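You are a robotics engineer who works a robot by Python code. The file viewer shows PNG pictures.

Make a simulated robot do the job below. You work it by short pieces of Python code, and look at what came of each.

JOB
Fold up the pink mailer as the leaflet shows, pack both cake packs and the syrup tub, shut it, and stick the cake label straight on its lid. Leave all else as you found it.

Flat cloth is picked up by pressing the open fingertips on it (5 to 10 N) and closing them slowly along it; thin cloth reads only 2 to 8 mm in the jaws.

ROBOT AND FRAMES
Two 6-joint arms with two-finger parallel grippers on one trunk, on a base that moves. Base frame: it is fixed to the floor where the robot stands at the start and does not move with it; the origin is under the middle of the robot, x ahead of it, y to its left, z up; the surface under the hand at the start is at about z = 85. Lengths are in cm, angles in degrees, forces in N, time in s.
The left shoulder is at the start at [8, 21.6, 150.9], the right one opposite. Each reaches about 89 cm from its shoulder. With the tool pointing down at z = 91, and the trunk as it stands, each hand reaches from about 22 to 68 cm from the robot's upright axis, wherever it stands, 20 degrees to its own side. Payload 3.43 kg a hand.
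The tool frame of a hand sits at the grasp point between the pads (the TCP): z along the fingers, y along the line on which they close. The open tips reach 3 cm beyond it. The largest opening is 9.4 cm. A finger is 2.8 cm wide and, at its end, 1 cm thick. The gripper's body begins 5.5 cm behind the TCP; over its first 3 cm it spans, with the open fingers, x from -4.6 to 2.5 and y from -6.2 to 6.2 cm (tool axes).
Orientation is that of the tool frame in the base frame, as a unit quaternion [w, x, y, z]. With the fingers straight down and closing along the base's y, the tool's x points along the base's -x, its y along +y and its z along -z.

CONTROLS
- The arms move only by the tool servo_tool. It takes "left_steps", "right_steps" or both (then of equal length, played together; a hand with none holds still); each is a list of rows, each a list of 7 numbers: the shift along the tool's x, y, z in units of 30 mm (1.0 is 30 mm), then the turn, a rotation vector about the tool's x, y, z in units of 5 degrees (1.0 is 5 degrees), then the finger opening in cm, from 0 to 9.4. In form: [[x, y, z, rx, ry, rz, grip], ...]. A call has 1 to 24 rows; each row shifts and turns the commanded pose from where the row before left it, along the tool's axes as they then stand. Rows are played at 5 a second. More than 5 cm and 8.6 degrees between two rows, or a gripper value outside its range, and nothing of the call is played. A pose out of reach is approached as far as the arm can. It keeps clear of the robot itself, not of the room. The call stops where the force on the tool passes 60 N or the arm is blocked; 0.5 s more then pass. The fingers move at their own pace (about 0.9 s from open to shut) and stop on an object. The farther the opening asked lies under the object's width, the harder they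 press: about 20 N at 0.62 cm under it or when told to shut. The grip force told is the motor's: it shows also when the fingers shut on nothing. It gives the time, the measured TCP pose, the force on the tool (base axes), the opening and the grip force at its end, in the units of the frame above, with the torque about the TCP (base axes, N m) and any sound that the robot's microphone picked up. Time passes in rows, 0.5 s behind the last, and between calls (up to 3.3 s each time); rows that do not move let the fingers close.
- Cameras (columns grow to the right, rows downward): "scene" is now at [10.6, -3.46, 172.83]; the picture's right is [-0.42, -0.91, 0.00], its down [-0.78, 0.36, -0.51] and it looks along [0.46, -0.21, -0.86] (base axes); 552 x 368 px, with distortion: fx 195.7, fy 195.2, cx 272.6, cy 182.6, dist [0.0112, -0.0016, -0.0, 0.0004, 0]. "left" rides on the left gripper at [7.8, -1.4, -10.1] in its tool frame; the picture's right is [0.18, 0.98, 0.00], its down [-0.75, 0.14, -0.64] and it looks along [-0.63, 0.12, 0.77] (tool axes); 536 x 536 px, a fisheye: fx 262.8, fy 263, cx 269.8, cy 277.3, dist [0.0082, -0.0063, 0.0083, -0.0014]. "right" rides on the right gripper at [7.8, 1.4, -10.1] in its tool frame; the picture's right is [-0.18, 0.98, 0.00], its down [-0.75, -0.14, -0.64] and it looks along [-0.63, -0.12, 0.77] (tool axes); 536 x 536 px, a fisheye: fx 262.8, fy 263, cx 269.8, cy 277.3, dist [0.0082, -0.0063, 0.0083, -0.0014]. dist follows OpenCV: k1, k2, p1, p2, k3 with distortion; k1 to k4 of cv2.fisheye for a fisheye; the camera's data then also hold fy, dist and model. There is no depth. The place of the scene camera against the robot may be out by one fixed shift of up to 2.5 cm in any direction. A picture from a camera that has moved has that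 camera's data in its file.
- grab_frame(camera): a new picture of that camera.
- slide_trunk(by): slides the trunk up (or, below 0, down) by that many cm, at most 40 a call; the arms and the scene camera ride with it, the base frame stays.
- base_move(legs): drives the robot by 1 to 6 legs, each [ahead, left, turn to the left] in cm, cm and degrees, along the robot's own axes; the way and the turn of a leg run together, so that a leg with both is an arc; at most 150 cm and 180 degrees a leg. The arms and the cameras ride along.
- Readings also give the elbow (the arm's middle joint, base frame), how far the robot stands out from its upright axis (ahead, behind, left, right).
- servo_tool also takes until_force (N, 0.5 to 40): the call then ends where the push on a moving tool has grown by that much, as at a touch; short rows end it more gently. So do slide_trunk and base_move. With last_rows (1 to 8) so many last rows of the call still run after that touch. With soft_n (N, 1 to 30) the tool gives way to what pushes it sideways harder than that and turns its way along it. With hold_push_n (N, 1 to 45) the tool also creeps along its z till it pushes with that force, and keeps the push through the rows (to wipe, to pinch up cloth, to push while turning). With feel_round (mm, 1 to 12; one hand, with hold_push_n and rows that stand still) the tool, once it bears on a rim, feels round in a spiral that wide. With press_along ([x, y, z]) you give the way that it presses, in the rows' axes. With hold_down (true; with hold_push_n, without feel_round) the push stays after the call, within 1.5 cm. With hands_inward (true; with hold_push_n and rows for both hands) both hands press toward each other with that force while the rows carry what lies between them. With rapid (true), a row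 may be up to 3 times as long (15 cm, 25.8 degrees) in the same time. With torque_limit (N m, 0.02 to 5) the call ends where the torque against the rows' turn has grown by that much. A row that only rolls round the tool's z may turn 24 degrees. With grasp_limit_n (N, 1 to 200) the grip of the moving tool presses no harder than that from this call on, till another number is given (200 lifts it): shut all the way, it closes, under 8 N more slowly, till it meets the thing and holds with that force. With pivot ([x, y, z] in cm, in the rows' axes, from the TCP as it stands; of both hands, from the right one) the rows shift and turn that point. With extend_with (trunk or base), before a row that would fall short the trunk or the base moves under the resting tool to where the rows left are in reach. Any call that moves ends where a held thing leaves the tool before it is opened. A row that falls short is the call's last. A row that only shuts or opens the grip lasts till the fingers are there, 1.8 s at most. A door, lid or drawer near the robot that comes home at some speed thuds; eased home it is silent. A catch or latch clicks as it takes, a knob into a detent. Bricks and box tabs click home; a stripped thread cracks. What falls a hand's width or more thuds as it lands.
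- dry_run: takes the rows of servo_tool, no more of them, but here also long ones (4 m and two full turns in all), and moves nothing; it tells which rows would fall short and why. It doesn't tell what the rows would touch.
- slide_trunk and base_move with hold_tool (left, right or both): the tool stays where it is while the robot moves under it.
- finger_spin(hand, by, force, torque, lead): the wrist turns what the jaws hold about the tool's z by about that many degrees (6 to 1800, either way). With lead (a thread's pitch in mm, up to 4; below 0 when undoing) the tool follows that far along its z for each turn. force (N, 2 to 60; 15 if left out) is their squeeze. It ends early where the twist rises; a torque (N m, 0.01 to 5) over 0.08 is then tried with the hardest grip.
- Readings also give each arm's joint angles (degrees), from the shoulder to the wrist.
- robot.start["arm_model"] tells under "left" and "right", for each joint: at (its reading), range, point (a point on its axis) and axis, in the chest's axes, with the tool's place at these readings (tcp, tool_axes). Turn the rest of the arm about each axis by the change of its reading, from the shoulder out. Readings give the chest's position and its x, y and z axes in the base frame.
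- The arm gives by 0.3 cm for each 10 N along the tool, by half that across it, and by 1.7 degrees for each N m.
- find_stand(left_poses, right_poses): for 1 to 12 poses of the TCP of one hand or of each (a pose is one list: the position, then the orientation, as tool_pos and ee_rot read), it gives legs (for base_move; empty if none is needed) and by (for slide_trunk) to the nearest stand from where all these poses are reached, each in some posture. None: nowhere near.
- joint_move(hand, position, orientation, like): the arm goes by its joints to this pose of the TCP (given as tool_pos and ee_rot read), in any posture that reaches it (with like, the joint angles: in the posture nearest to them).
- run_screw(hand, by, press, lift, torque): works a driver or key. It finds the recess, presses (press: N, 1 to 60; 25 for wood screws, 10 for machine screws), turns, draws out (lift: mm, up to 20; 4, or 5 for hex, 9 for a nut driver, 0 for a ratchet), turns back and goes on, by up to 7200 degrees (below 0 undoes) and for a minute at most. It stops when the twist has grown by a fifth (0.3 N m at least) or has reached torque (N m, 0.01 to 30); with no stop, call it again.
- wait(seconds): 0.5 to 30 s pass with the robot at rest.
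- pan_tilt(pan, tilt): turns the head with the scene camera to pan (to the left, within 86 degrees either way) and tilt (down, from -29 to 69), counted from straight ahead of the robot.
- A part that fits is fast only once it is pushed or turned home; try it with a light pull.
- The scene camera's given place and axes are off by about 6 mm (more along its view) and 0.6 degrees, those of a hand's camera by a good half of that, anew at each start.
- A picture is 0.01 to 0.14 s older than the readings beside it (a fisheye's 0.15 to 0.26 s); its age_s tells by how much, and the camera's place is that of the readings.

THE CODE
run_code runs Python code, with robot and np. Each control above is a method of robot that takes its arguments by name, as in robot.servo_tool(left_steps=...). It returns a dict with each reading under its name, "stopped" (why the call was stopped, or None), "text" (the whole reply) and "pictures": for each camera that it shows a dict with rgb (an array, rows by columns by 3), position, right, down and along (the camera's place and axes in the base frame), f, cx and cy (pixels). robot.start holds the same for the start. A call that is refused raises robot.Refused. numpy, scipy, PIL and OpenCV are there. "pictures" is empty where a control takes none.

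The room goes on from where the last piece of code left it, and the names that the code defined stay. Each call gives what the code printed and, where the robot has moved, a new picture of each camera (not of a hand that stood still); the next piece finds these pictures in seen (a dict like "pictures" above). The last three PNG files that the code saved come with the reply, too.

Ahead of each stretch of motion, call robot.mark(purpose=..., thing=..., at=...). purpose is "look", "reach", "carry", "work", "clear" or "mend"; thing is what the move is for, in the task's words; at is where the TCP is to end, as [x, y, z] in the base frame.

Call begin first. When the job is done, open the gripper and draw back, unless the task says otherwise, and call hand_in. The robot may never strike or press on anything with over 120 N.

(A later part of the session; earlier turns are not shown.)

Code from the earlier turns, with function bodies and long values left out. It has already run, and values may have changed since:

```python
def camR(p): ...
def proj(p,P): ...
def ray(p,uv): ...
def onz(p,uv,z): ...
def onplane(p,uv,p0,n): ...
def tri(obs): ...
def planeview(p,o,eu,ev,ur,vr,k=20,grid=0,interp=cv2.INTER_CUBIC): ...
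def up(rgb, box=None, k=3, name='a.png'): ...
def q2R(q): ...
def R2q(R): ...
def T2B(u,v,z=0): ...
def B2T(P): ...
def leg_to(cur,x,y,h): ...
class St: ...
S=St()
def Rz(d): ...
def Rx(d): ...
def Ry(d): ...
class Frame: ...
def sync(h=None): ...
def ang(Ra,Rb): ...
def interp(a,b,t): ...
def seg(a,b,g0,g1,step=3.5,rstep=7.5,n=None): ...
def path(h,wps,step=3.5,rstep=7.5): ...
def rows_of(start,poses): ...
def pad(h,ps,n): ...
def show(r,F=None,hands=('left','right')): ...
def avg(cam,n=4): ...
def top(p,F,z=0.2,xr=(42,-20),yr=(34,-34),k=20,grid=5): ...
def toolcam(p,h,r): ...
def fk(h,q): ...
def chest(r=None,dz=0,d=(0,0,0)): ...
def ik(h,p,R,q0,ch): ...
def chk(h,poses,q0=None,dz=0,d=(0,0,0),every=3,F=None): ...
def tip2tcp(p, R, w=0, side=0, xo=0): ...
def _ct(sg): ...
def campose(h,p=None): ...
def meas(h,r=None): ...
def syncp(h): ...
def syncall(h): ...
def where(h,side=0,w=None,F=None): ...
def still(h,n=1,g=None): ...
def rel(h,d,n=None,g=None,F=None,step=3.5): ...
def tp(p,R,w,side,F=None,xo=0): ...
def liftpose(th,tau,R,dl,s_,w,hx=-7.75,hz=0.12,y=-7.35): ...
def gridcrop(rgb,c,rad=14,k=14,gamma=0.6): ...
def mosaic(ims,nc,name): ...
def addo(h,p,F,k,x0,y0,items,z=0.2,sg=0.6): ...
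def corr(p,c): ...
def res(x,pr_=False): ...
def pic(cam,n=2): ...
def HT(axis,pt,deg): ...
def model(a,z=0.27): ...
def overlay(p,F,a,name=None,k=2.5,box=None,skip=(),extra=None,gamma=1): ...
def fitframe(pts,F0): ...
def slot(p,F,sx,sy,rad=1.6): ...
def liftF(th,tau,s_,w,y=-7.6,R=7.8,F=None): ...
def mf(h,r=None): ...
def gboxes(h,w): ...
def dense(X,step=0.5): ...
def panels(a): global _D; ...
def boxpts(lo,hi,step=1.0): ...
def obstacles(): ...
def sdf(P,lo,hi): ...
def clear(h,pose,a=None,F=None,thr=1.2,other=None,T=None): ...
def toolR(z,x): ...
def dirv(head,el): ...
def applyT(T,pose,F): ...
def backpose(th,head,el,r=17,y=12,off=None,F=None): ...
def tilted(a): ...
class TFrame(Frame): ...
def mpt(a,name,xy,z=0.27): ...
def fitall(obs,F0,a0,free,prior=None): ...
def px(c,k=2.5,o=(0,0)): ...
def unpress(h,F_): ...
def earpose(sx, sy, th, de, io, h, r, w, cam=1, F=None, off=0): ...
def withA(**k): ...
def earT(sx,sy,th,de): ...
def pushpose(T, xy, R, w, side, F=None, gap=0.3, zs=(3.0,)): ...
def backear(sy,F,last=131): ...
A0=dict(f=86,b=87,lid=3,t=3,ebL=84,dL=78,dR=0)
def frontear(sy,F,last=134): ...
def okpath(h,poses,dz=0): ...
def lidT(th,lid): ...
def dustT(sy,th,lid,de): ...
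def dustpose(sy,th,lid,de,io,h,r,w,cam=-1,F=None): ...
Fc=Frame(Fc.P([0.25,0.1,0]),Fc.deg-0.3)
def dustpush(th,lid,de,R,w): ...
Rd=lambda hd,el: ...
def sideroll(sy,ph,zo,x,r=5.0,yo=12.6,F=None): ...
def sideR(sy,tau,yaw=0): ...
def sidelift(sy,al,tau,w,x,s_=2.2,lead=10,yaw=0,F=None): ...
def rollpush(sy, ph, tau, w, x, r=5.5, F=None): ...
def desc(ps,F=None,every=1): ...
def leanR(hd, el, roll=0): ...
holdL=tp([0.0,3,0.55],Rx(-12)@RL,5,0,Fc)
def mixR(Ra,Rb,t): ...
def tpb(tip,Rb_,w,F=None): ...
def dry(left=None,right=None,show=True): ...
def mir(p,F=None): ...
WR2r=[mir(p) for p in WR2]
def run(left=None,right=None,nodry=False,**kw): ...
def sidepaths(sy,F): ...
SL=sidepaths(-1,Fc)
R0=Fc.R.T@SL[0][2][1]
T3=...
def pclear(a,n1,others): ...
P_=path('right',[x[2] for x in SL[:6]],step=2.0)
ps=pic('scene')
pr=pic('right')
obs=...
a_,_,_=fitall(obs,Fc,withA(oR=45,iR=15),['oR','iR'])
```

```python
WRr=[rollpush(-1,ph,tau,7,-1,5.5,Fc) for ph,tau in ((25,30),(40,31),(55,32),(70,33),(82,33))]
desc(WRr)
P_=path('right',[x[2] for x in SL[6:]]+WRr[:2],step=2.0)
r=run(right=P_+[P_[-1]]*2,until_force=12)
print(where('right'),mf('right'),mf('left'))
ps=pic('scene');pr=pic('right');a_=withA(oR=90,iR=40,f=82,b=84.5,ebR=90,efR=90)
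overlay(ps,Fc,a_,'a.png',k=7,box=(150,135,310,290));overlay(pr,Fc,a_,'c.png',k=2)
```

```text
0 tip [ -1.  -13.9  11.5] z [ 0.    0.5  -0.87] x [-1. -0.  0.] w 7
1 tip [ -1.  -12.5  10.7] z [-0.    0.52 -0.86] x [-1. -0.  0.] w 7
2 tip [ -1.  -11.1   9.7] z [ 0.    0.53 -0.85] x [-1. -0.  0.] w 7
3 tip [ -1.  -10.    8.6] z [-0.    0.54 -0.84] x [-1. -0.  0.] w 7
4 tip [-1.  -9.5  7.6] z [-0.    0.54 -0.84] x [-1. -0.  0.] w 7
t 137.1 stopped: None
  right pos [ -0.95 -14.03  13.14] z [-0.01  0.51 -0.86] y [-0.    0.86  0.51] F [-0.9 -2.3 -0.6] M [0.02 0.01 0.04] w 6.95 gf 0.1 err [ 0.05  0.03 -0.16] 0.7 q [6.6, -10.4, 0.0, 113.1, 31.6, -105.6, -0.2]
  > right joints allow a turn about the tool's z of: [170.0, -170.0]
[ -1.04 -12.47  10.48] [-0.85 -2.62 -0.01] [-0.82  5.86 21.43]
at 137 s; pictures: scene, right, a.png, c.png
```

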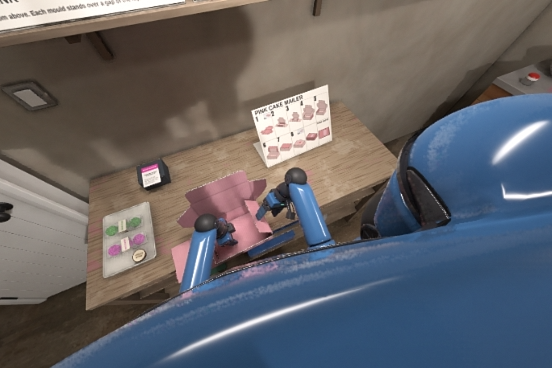

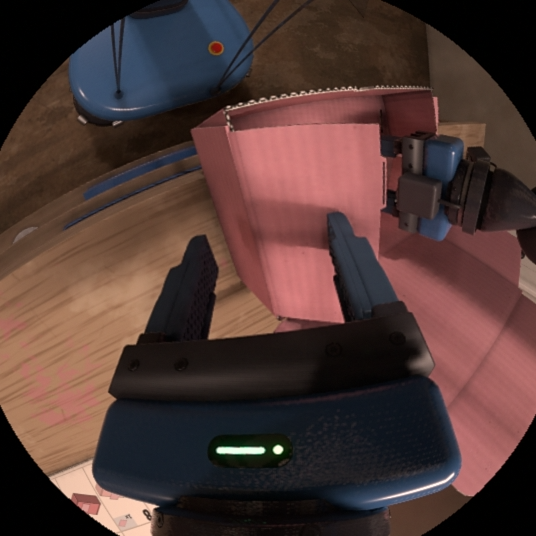

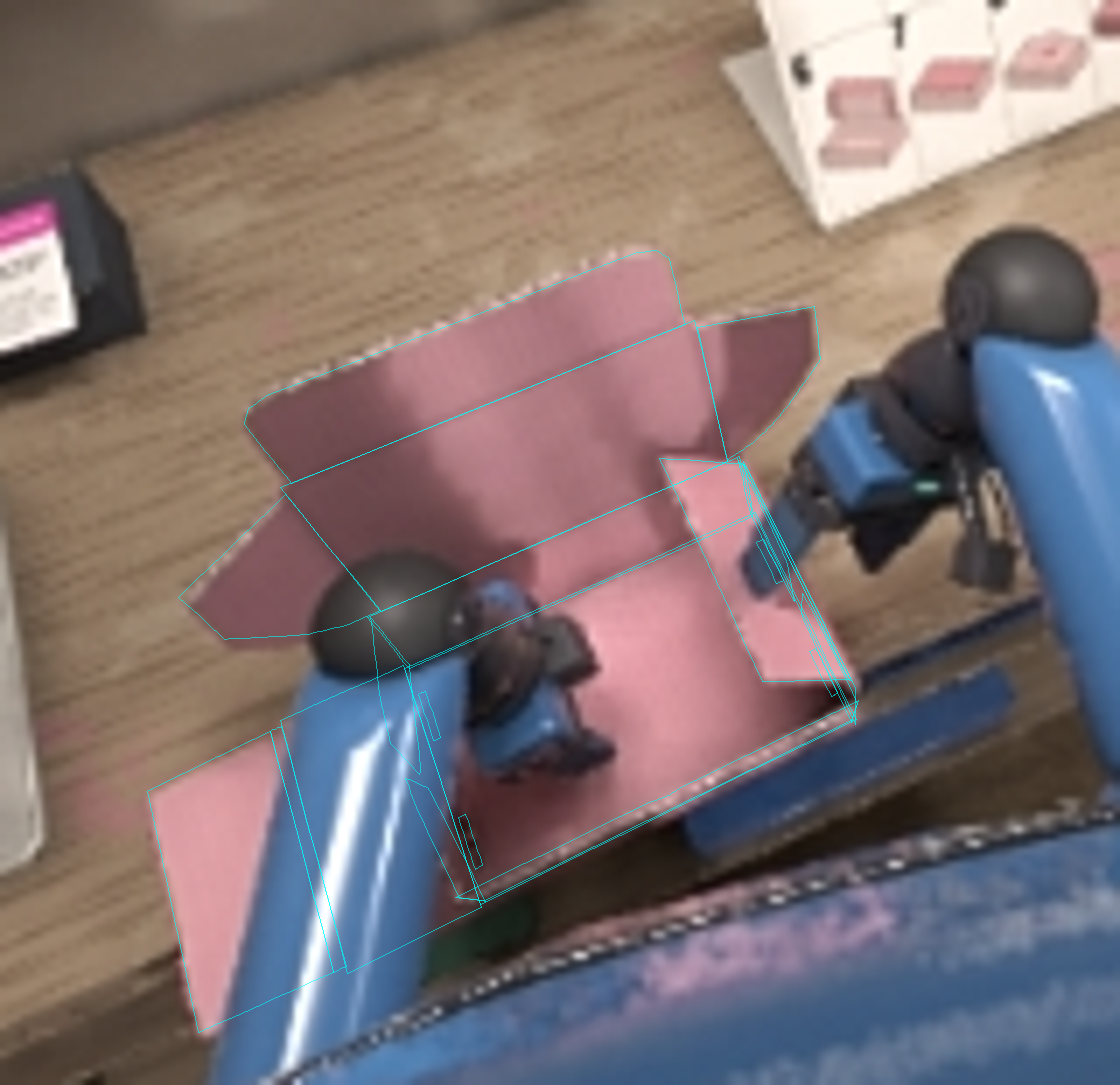

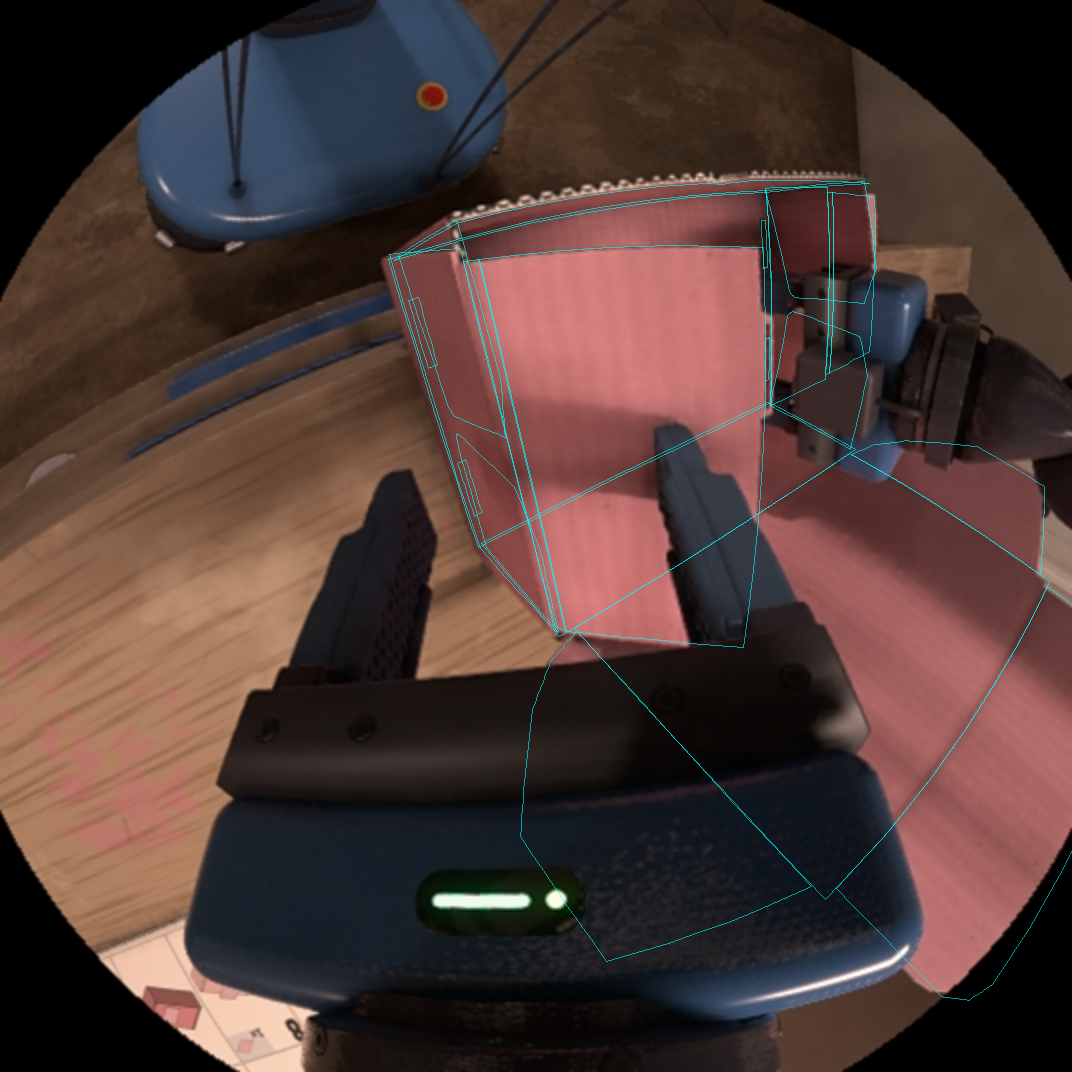

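```python
desc(WR2r)
a_=withA(oR=90,iR=82,f=82,b=84.5,ebR=90,efR=90)
for p,ph in zip(WRr[2:]+WR2r,(55,70,82,92,105,120,135,150,163,172)): print(ph,clear('right',p,withA(oR=90,iR=ph,f=84,b=85,ebR=90,efR=90),Fc,1.0,other=holdL))
P_=path('right',WRr[2:]+WR2r[:3],step=1.0,rstep=4)
robot.mark(purpose='work',thing='pink mailer (roll right inner panel down)',at=[float(x) for x in WR2r[-1][0]])
r=run(right=P_+[P_[-1]]*2,until_force=14,grasp_limit_n=30)
print(where('right'),mf('right'),mf('left'))
ps=pic('scene');pr=pic('right');a_=withA(oR=90,iR=120,f=82,b=84.5,ebR=90,efR=90)
overlay(ps,Fc,a_,'a.png',k=7,box=(150,135,310,290));overlay(pr,Fc,a_,'c.png',k=2)
```

```text
0 tip [-1.  -9.6  6.9] z [ 0.    0.48 -0.88] x [-1. -0.  0.] w 6.9
1 tip [-1.  -9.6  5.9] z [-0.    0.43 -0.9 ] x [-1. -0.  0.] w 6.6
2 tip [-1.  -9.8  4.9] z [ 0.    0.35 -0.94] x [-1. -0.  0.] w 6.0
3 tip [ -1.  -10.2   4.1] z [-0.    0.25 -0.97] x [-1. -0.  0.] w 5.1
4 tip [ -1.  -10.6   3.5] z [-0.    0.13 -0.99] x [-1. -0.  0.] w 3.9
5 tip [ -1.  -11.2   3.2] z [-0.   -0.01 -1.  ] x [-1.  0.  0.] w 2.9
6 tip [ -1.  -11.5   3. ] z [-0.  -0.1 -1. ] x [-1.  0.  0.] w 2.1
55 ['iR:f+ 0.0']
70 ['efR:f- 0.9', 'ebR:f- 1.0', 'oR:f- 0.6', 'iR:f+ 0.0']
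82 ['efR:f- 0.3', 'ebR:f- 0.5', 'oR:f- 0.1', 'iR:f+ 0.0']
92 ['efR:f- 0.5', 'ebR:f- 0.6', 'oR:f- 0.3', 'iR:f+ 0.0']
105 ['efR:f- 0.5', 'ebR:f- 0.6', 'oR:f- 0.3', 'iR:f+ 0.0']
120 ['efR:f- 0.5', 'ebR:f- 0.5', 'oR:f- 0.3', 'iR:f+ 0.1']
135 ['efR:f- 0.5', 'ebR:f- 0.5', 'oR:f- 0.3', 'iR:f+ 0.1']
150 ['efR:f- 0.5', 'ebR:f- 0.5', 'oR:f- 0.3', 'rR:f-u 0.8', 'iR:f+ 0.1']
163 ['efR:f-u 0.5', 'ebR:f- 0.5', 'oR:f-u 0.2', 'rR:f-u 0.2', 'iR:f+ 0.1']
172 ['efR:f-u 0.1', 'ebR:f-u 0.4', 'oR:f-u -0.2', 'rR:f-u -0.2', 'iR:f+ 0.1']
t 140.6 stopped: None
  right pos [ -1.2  -10.92   7.9 ] z [-0.    0.35 -0.94] y [-0.01  0.94  0.35] F [ 1.2 -0.3  2.8] M [ 0.1  -0.01 -0.03] w 5.96 gf 0.3 err [-0.2  -0.08  0.15] 0.4 q [-6.3, -11.2, 0.0, 107.2, 20.5, -94.1, 6.5]
  > right joints allow a turn about the tool's z of: [160.0, -170.0]
[-1.16 -9.77  5.04] [ 0.3  -0.17  2.57] [-1.24  3.54 21.4 ]
at 141 s; pictures: scene, right, a.png, c.png
```

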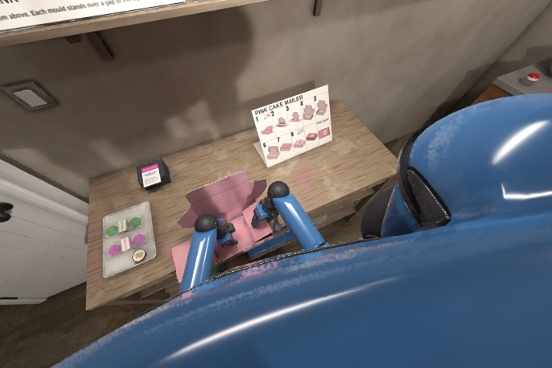

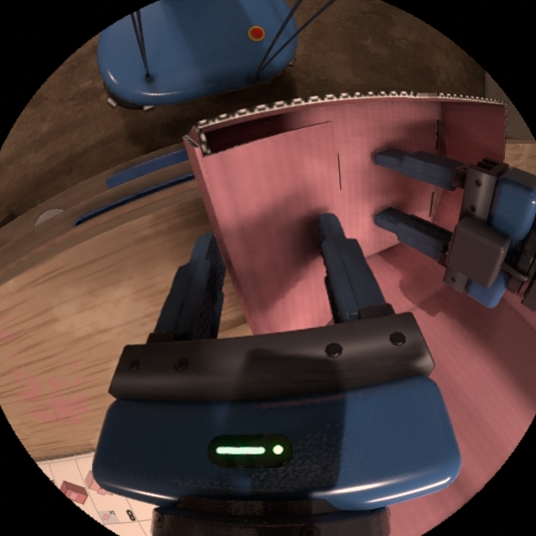

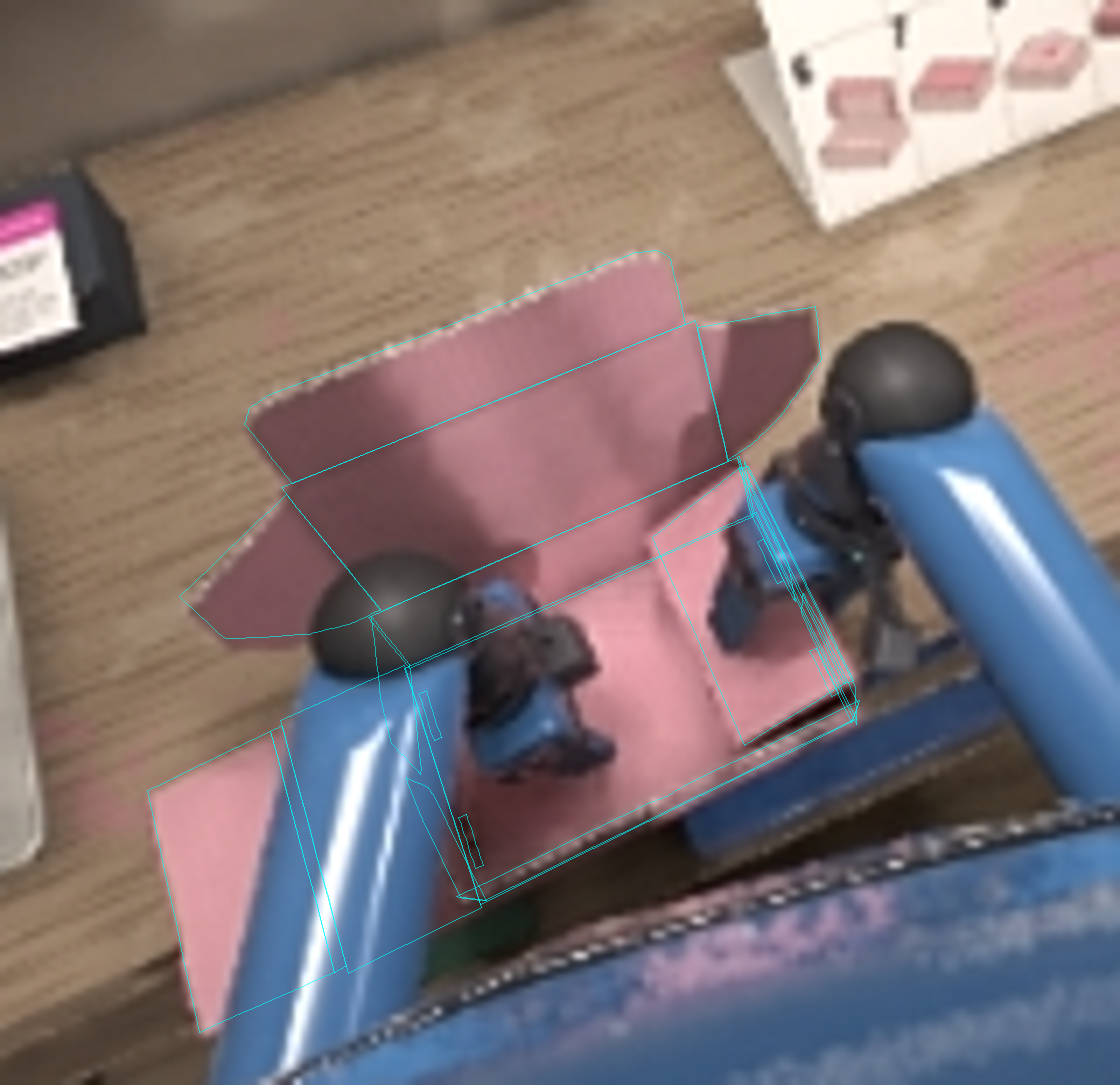

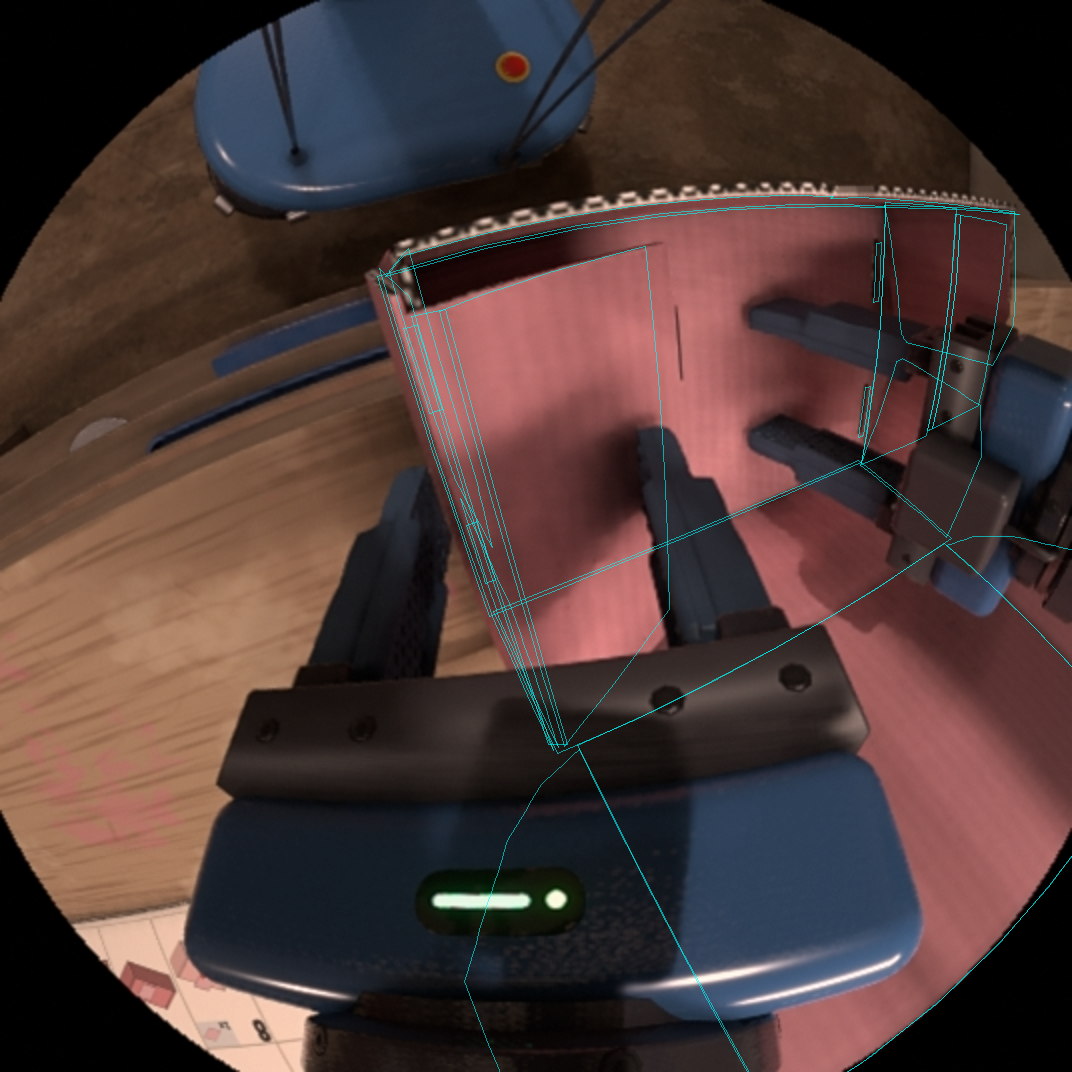

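```python
fin=[tp([-0.6,-11.2,3.0],sideR(-1,0),2.8,0,Fc),tp([-0.3,-11.55,2.7],sideR(-1,0),2.0,0,Fc)]
P_=path('right',WR2r[3:5]+fin,step=0.8,rstep=3)
print(len(P_))
r=run(right=P_+[P_[-1]]*2,until_force=16)
print(where('right'),mf('right'),mf('left'))
ps=pic('scene');pr=pic('right');pl=pic('left');a_=withA(oR=90,iR=172,f=83,b=84.5,ebR=90,efR=90)
overlay(ps,Fc,a_,'a.png',k=7,box=(150,135,310,290));up(pr['rgb'],box=(130,60,430,360),k=3.5,name='c.png')
```

```text
9
t 143.0 stopped: stopped in row 9 (right hand): the force on the tool changed by as much as was asked; the commanded pose now lies on the row's line, as far along as the tool got
  right pos [ -0.98 -11.52   6.25] z [-0.01  0.01 -1.  ] y [-0.01  1.    0.01] F [-0.9 -6.7  3.5] M [0.28 0.02 0.02] w 2.4 gf 12.5 err [-0.68  0.03  0.55] 0.8 q [-18.5, -8.8, 0.0, 104.1, 0.7, -95.8, 17.0]
  > right joints allow a turn about the tool's z of: [150.0, -190.0]
  > stopped in row 9 (right hand): the force on the tool changed by as much as was asked; the commanded pose now lies on the row's line, as far along as the tool got
[ -0.99 -11.53   2.97] [-0.92 -6.71  3.5 ] [-0.6   5.95 21.  ]
at 143 s; pictures: scene, right, a.png, c.png
```

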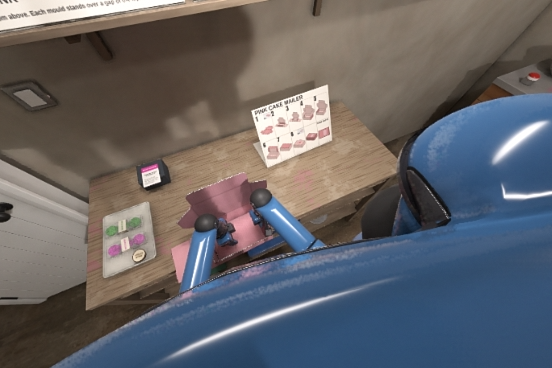

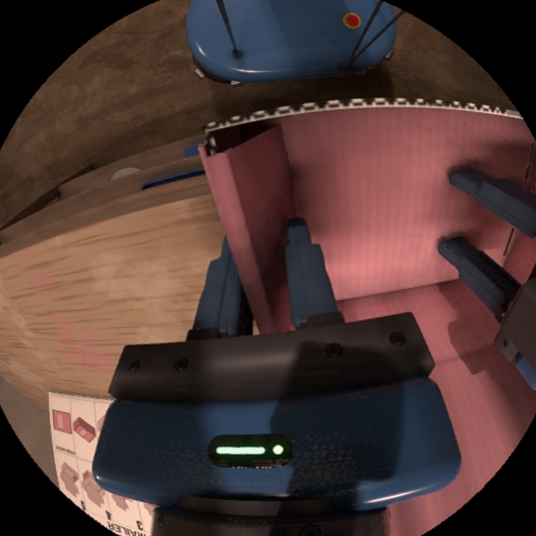

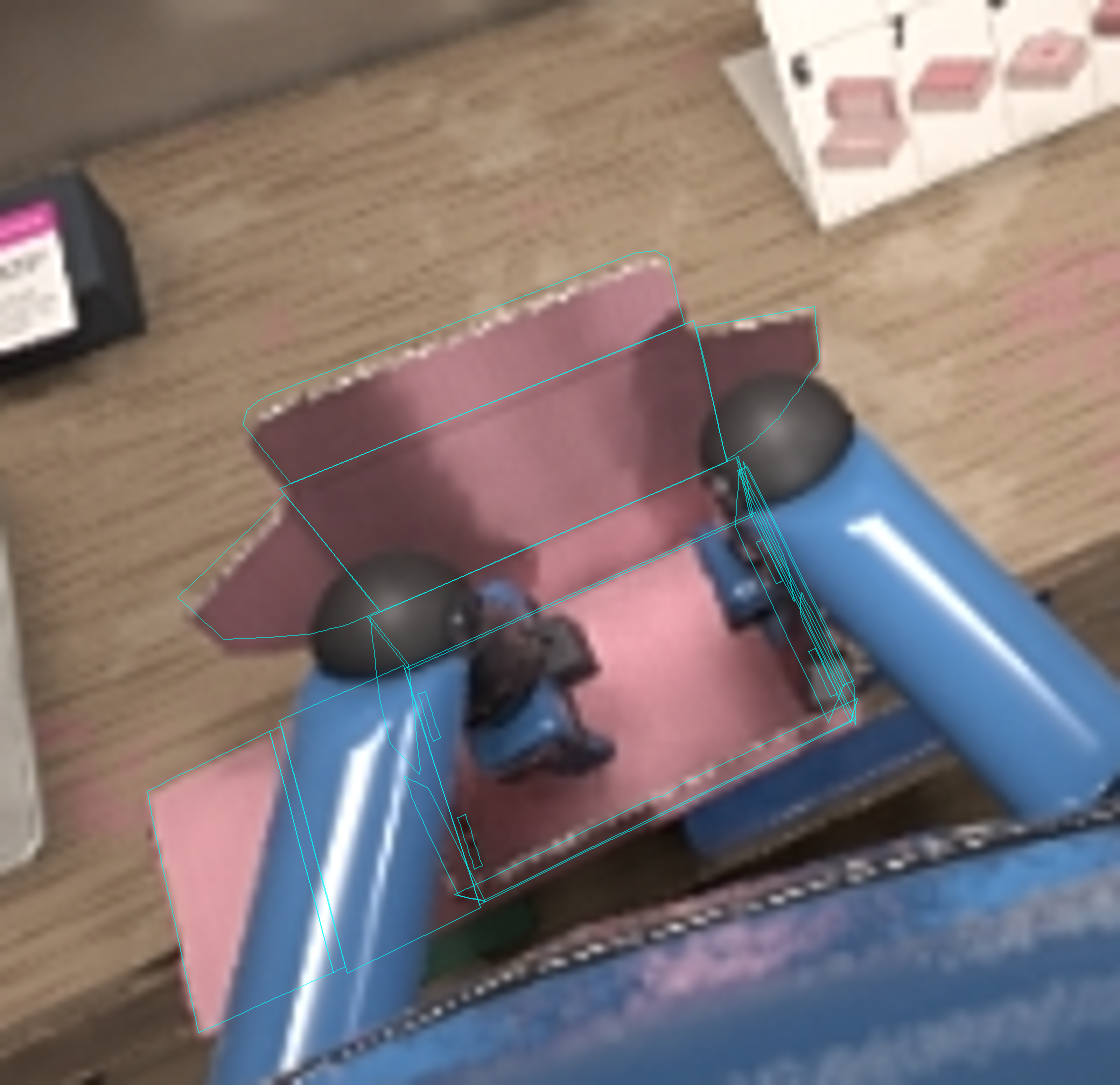

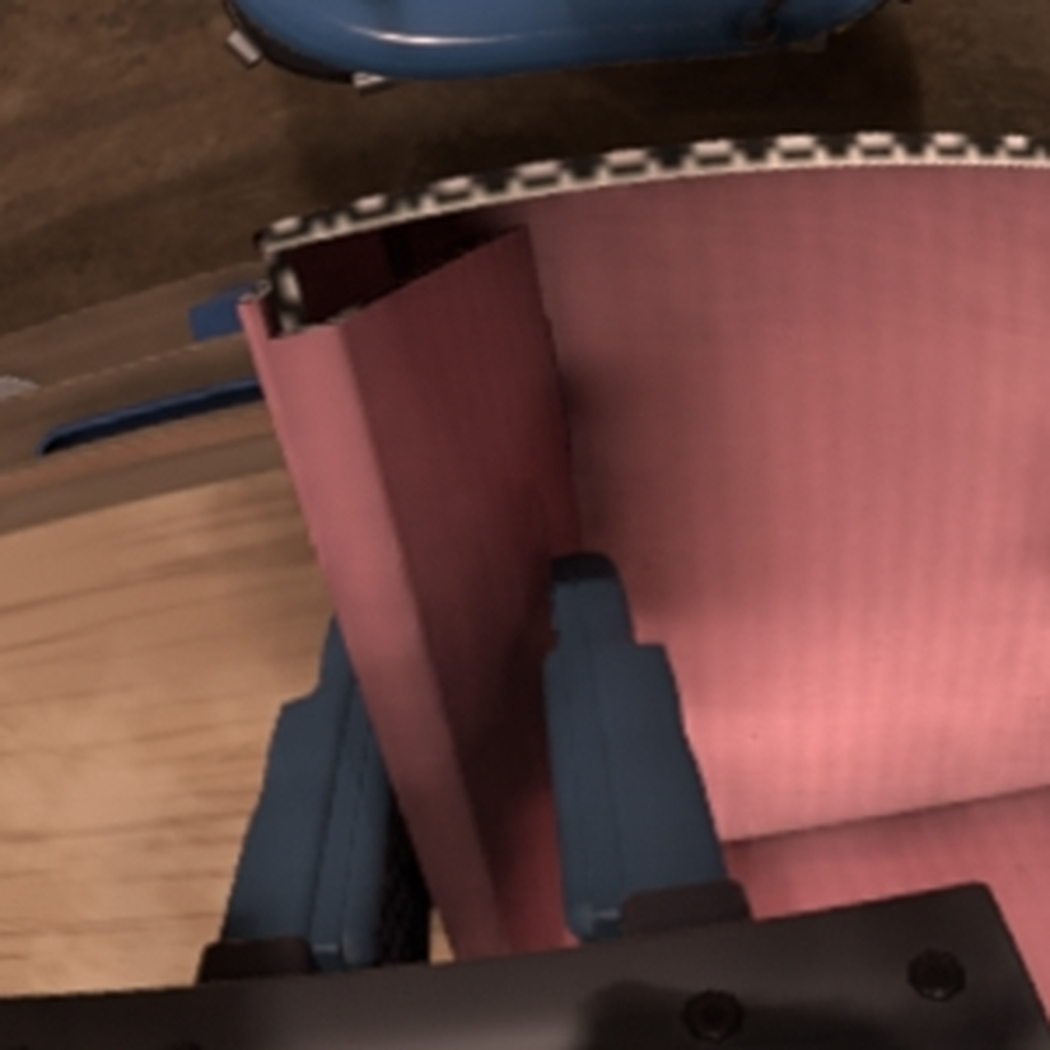

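```python
o_=(130,60)
obs=[(pr,px((527,228),3.5,o_),'iR',(-7.3,-28.35),0.0),(pr,px((343,322),3.5,o_),'iR',(-7.6,-20.85),0.0),(pr,px((240,303),3.5,o_),'oR',(-8,-20.1),0.0),(pr,px((270,337),3.5,o_),'rR',(-7.6,-20.15),0.0)]
a_,_,_=fitall(obs,Fc,withA(oR=90,iR=168,rR=85,f=85,ebR=90,efR=90),['oR','iR','rR'],prior={'rR':20})
overlay(pr,Fc,a_,'c.png',k=6,box=(170,90,330,260))
print(model(a_,0.15)['iR'].round(2),model(a_,0.15)['rR'].round(2))
up(pl['rgb'],k=2,name='b.png')
```

```text
{'oR': 88.59, 'iR': 165.8, 'rR': 131.7} res [-0.0, -0.2, 0.6, 0.7, -0.6, 3.8, 2.1, 4.2]
[[ -7.6  -11.86   7.59]
 [ -7.3   -9.83   0.32]
 [  7.3   -9.83   0.32]
 [  7.6  -11.86   7.59]] [[ -7.6  -12.39   8.05]
 [ -7.6  -11.86   7.59]
 [  7.6  -11.86   7.59]
 [  7.6  -12.39   8.05]]
at 143 s; pictures: c.png, b.png
```

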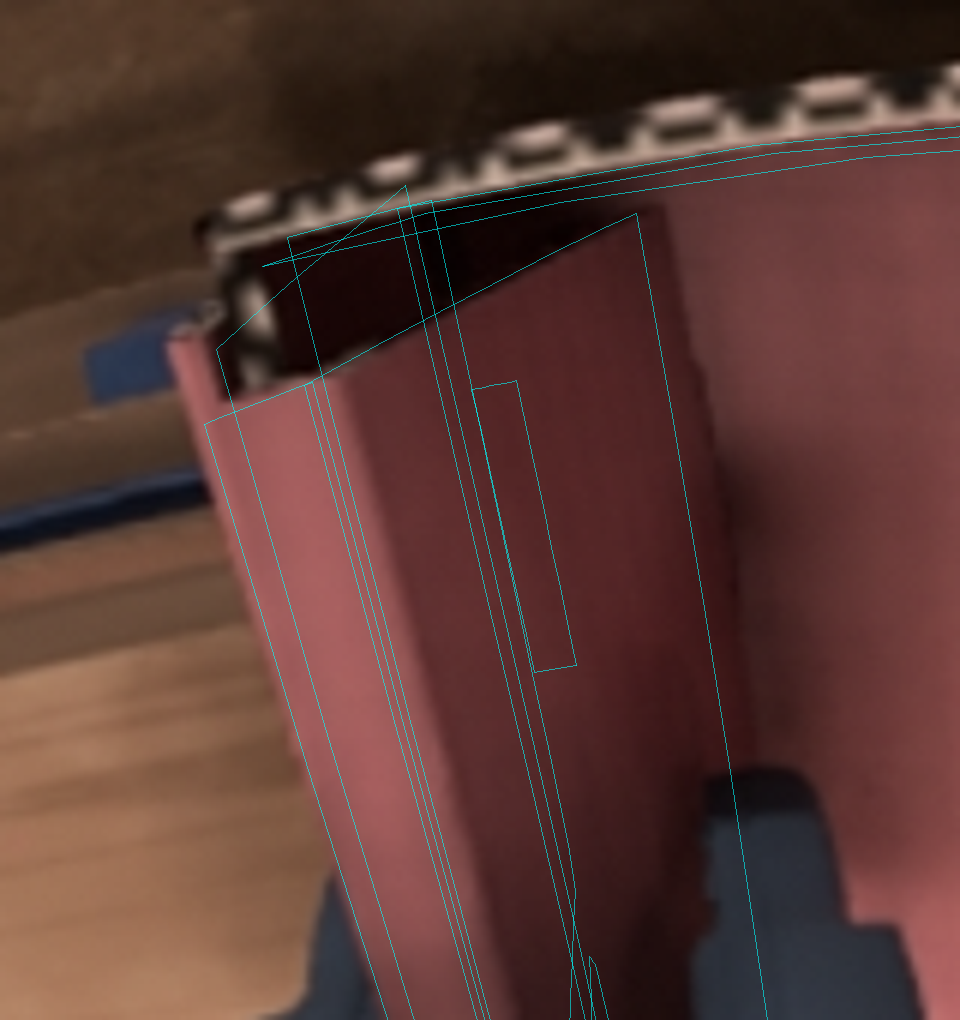

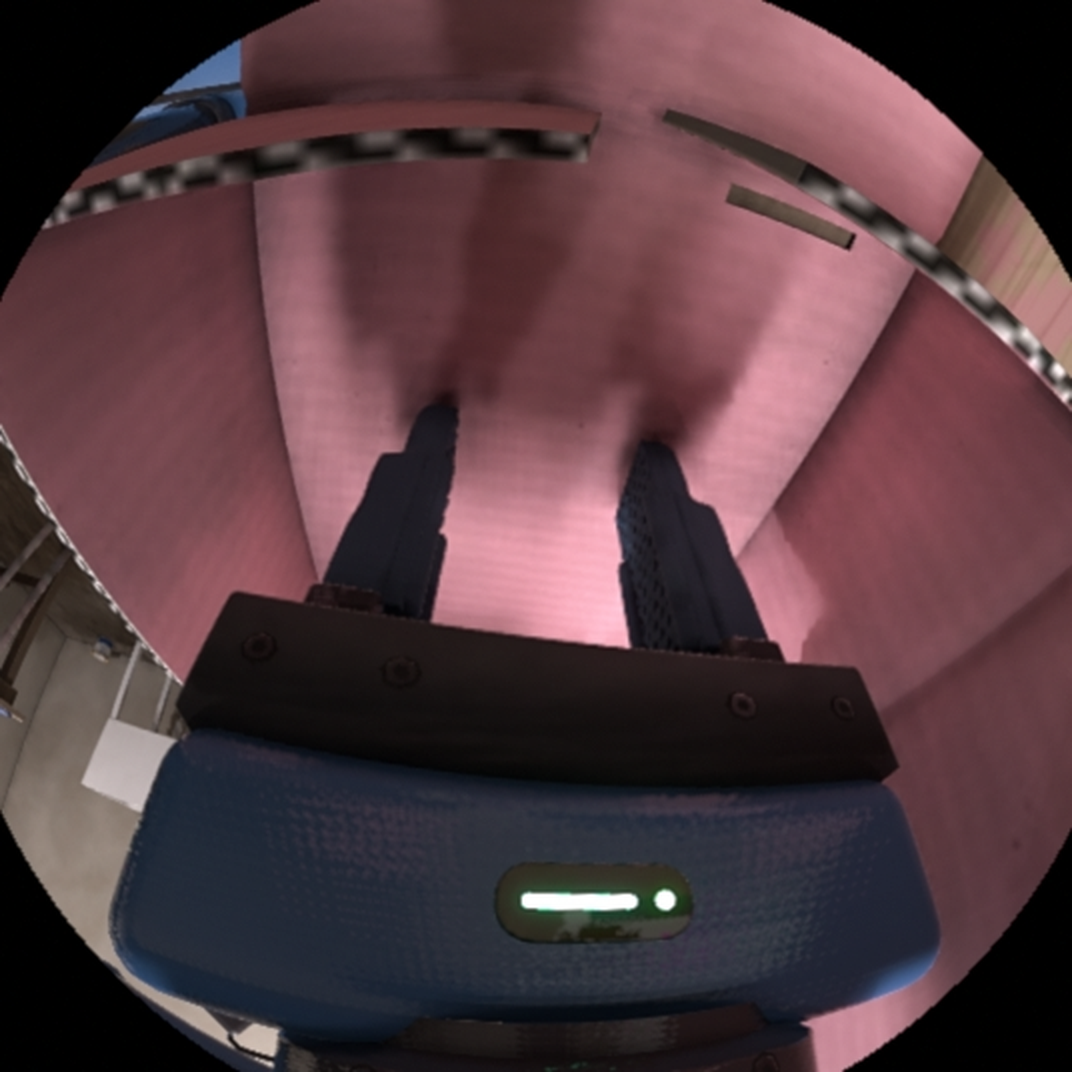

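```python
syncall('right')
P_=path('right',[tp([-0.9,-11.75,3.0],sideR(-1,0),0,0,Fc)+(2,),tp([-0.9,-11.88,3.0],sideR(-1,0),0,0,Fc)+(2,)])
r=run(right=P_+[P_[-1]]*4,grasp_limit_n=200)
print(where('right'),mf('right'),mf('left'))
pr=pic('right');up(pr['rgb'],box=(130,60,430,360),k=3.5,name='c.png')
```

```text
t 144.7 stopped: None
  right pos [ -0.98 -11.56   6.25] z [-0.01  0.01 -1.  ] y [-0.01  1.    0.01] F [-2.7 -3.   5.2] M [0.69 0.33 0.19] w 2.33 gf 17.5 err [-0.08  0.32  0.25] 0.7 q [-18.3, -8.8, 0.0, 104.1, 0.7, -95.6, 16.8]
  > right joints allow a turn about the tool's z of: [150.0, -190.0]
[ -0.98 -11.58   2.97] [-3.25 -3.45  5.73] [ 0.08  5.28 21.1 ]
at 145 s; pictures: scene, c.png
```

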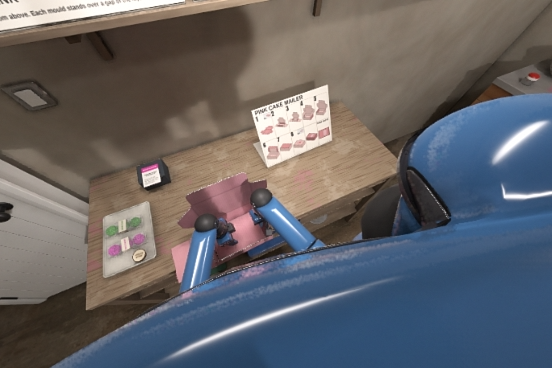

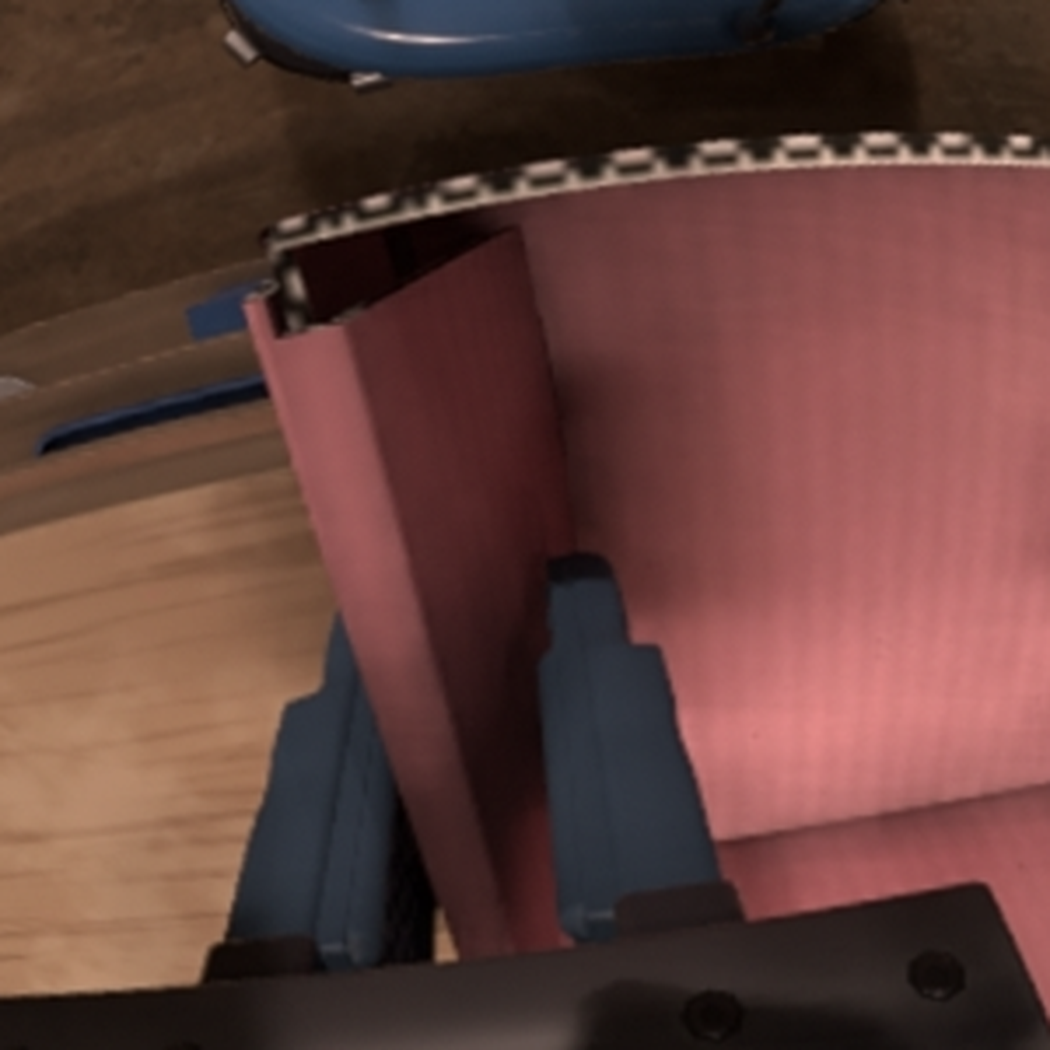

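```python
Rv=sideR(-1,0)
P_=path('right',[tp([-0.8,-11.35,2.9],Rv,2.9,0,Fc)+(2,),tp([-0.4,-11.15,1.9],Rv,3.1,0,Fc)+(1,),tp([-0.2,-11.1,0.95],Rv,3.1,0,Fc)+(2,)])
r=run(right=P_+[P_[-1]])
print(where('right'),mf('right'),mf('left'))
P_=path('right',[tp([-0.2,-11.6,1.0],Rv,0,0,Fc)+(3,),tp([-0.2,-12.1,1.1],Rv,0,0,Fc)+(3,)])
r=run(right=P_+[P_[-1]]*3)
print(where('right'),mf('right'),mf('left'))
pr=pic('right');up(pr['rgb'],box=(130,60,430,360),k=3.5,name='c.png')
```

```text
t 146.7 stopped: None
  right pos [ -0.06 -11.16   4.36] z [ 0.01 -0.01 -1.  ] y [ 0.    1.   -0.01] F [  0.1 -10.7   8.9] M [0.18 0.02 0.06] w 3.34 gf 6.2 err [ 0.14 -0.06  0.41] 0.8 q [-19.7, -7.4, 0.0, 99.3, -0.6, -91.7, 18.6]
  > right joints allow a turn about the tool's z of: [150.0, -190.0]
[ -0.07 -11.17   1.25] [  0.14 -10.71   8.9 ] [ 0.19  6.39 21.4 ]
t 149.2 stopped: None
  right pos [ -0.03 -11.99   4.17] z [ 0.01  0.   -1.  ] y [-0.  1.  0.] F [-2.7 -1.5  4.7] M [ 0.47 -0.17  0.07] w 1.75 gf 15.7 err [0.17 0.11 0.07] 0.6 q [-17.6, -7.9, 0.0, 99.9, 0.2, -91.5, 16.4]
  > right joints allow a turn about the tool's z of: [150.0, -190.0]
[  0.1  -11.97   1.21] [-1.96 -0.21  3.78] [-0.39  4.61 21.03]
at 149 s; pictures: scene, right, c.png
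```

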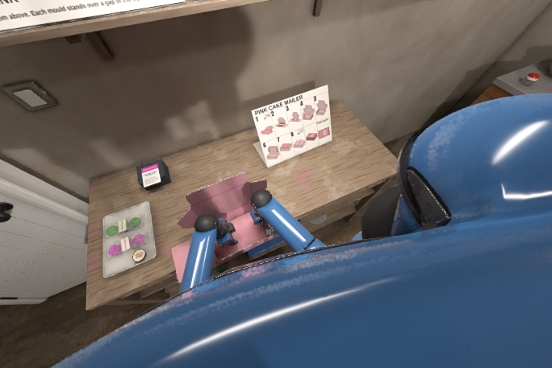

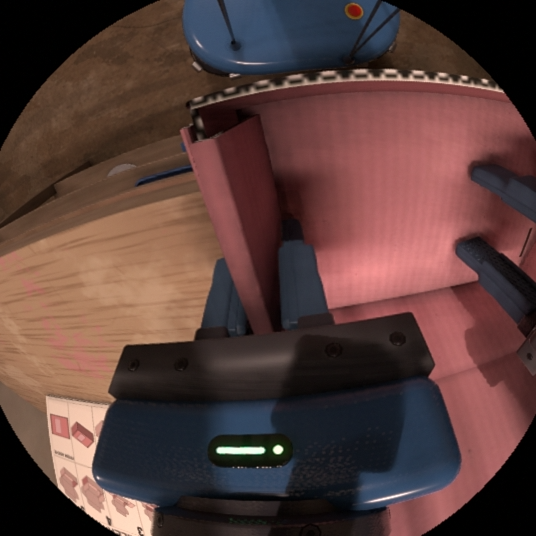

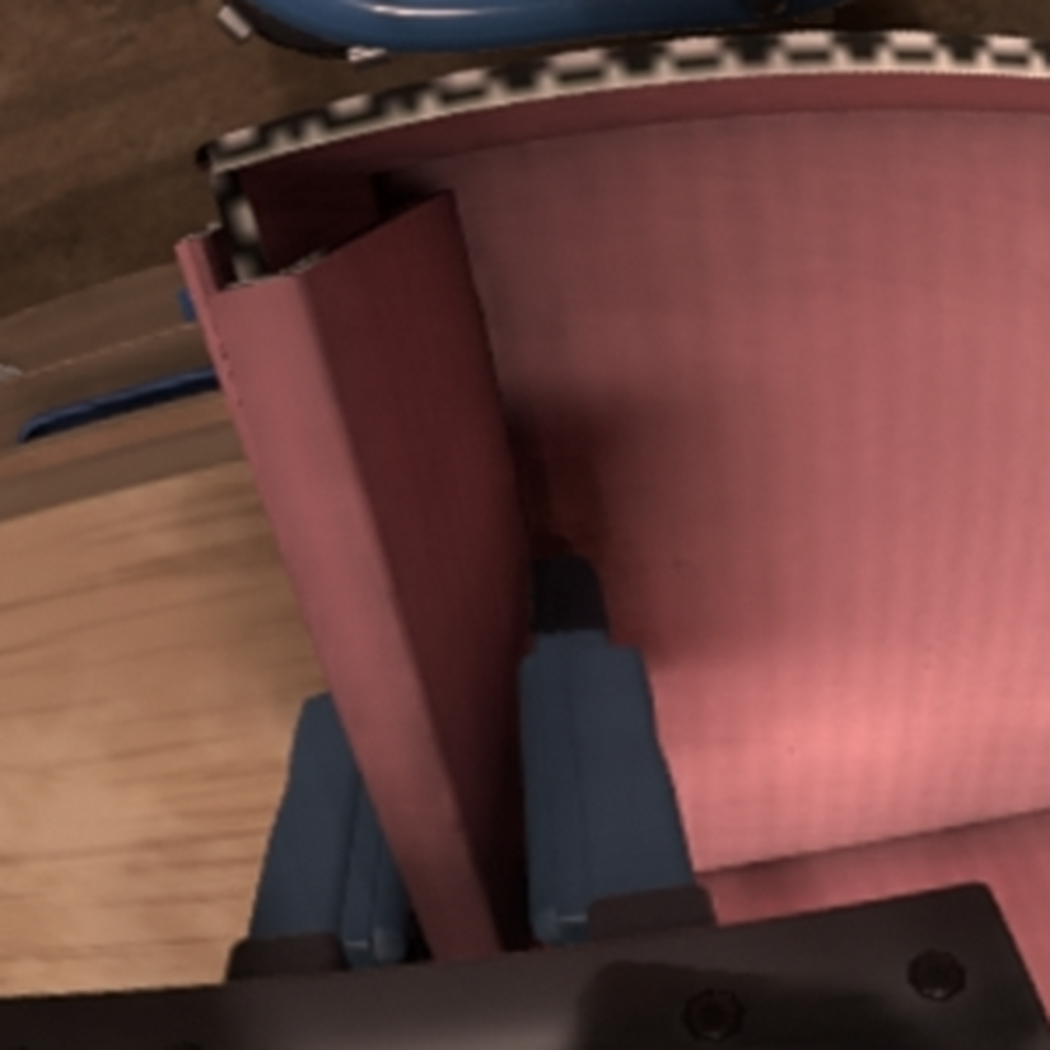

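```python
pl_old=pl;pl=pic('left')
s1=slot(pl_old,Fc,1,1);s2=slot(pl,Fc,1,1)
print(S.r['text'].split('\n')[-8:])
for uv in [(455,192),(492,330),(515,460),(527,560)]:
    print(Fc.inv(onz(pr,px(uv,3.5,o_),85.5)).round(2))
for uv in [(178,245),(222,360),(300,600),(400,880)]:
    print('outer top',Fc.inv(onz(pr,px(uv,3.5,o_),85+8.05)).round(2))
for uv in [(303,278),(370,540),(490,920)]:
    print('inner top',Fc.inv(onz(pr,px(uv,3.5,o_),85+8.1)).round(2))
for uv in [(200,155),(238,175),(245,270)]:
    print('front corner/ear',Fc.inv(onz(pr,px(uv,3.5,o_),85+7.8)).round(2))
overlay(pr,Fc,withA(oR=89,iR=174,f=86,ebR=90,efR=90),'c.png',k=6,box=(160,80,330,260),gamma=0.6)
```

```text
slot 1 1 [-0.16 -0.11  0.  ] [3.35 0.5 ]
slot 1 1 [-0.14 -0.25  0.  ] [3.3 0.5]
['right_elbow: [-14.96, -53.88, 112.21]', "right joints allow a turn about the tool's z of: [150.0, -190.0]", 'trunk travel left (down, up): [-81.8, 2.2]', 'robot x, y, heading: [-11.53, -31.29, -24.3]', 'stands out: [41.8, 38.4, 34.5, 37.8]', 'chest position: [-12.25, -30.87, 148.67]', 'chest axes: [[0.9101, -0.4144, 0.002], [0.4144, 0.9101, -0.0003], [-0.0017, 0.0011, 1.0]]', 'head pan, tilt: [-24.5, 59.3]']
[ -7.15 -11.04   0.5 ]
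[ -4.95 -10.92   0.5 ]
[ -2.76 -10.96   0.5 ]
[ -0.91 -11.07   0.5 ]
outer top [ -7.95 -12.62   8.05]
outer top [ -7.06 -12.57   8.05]
outer top [ -5.01 -12.59   8.05]
outer top [ -1.63 -12.62   8.05]
inner top [ -7.49 -11.84   8.1 ]
inner top [ -5.43 -11.89   8.1 ]
inner top [ -0.88 -11.82   8.1 ]
front corner/ear [ -8.52 -12.37   7.8 ]
front corner/ear [ -8.3  -12.15   7.8 ]
front corner/ear [ -7.62 -12.29   7.8 ]
at 149 s; pictures: c.png
```

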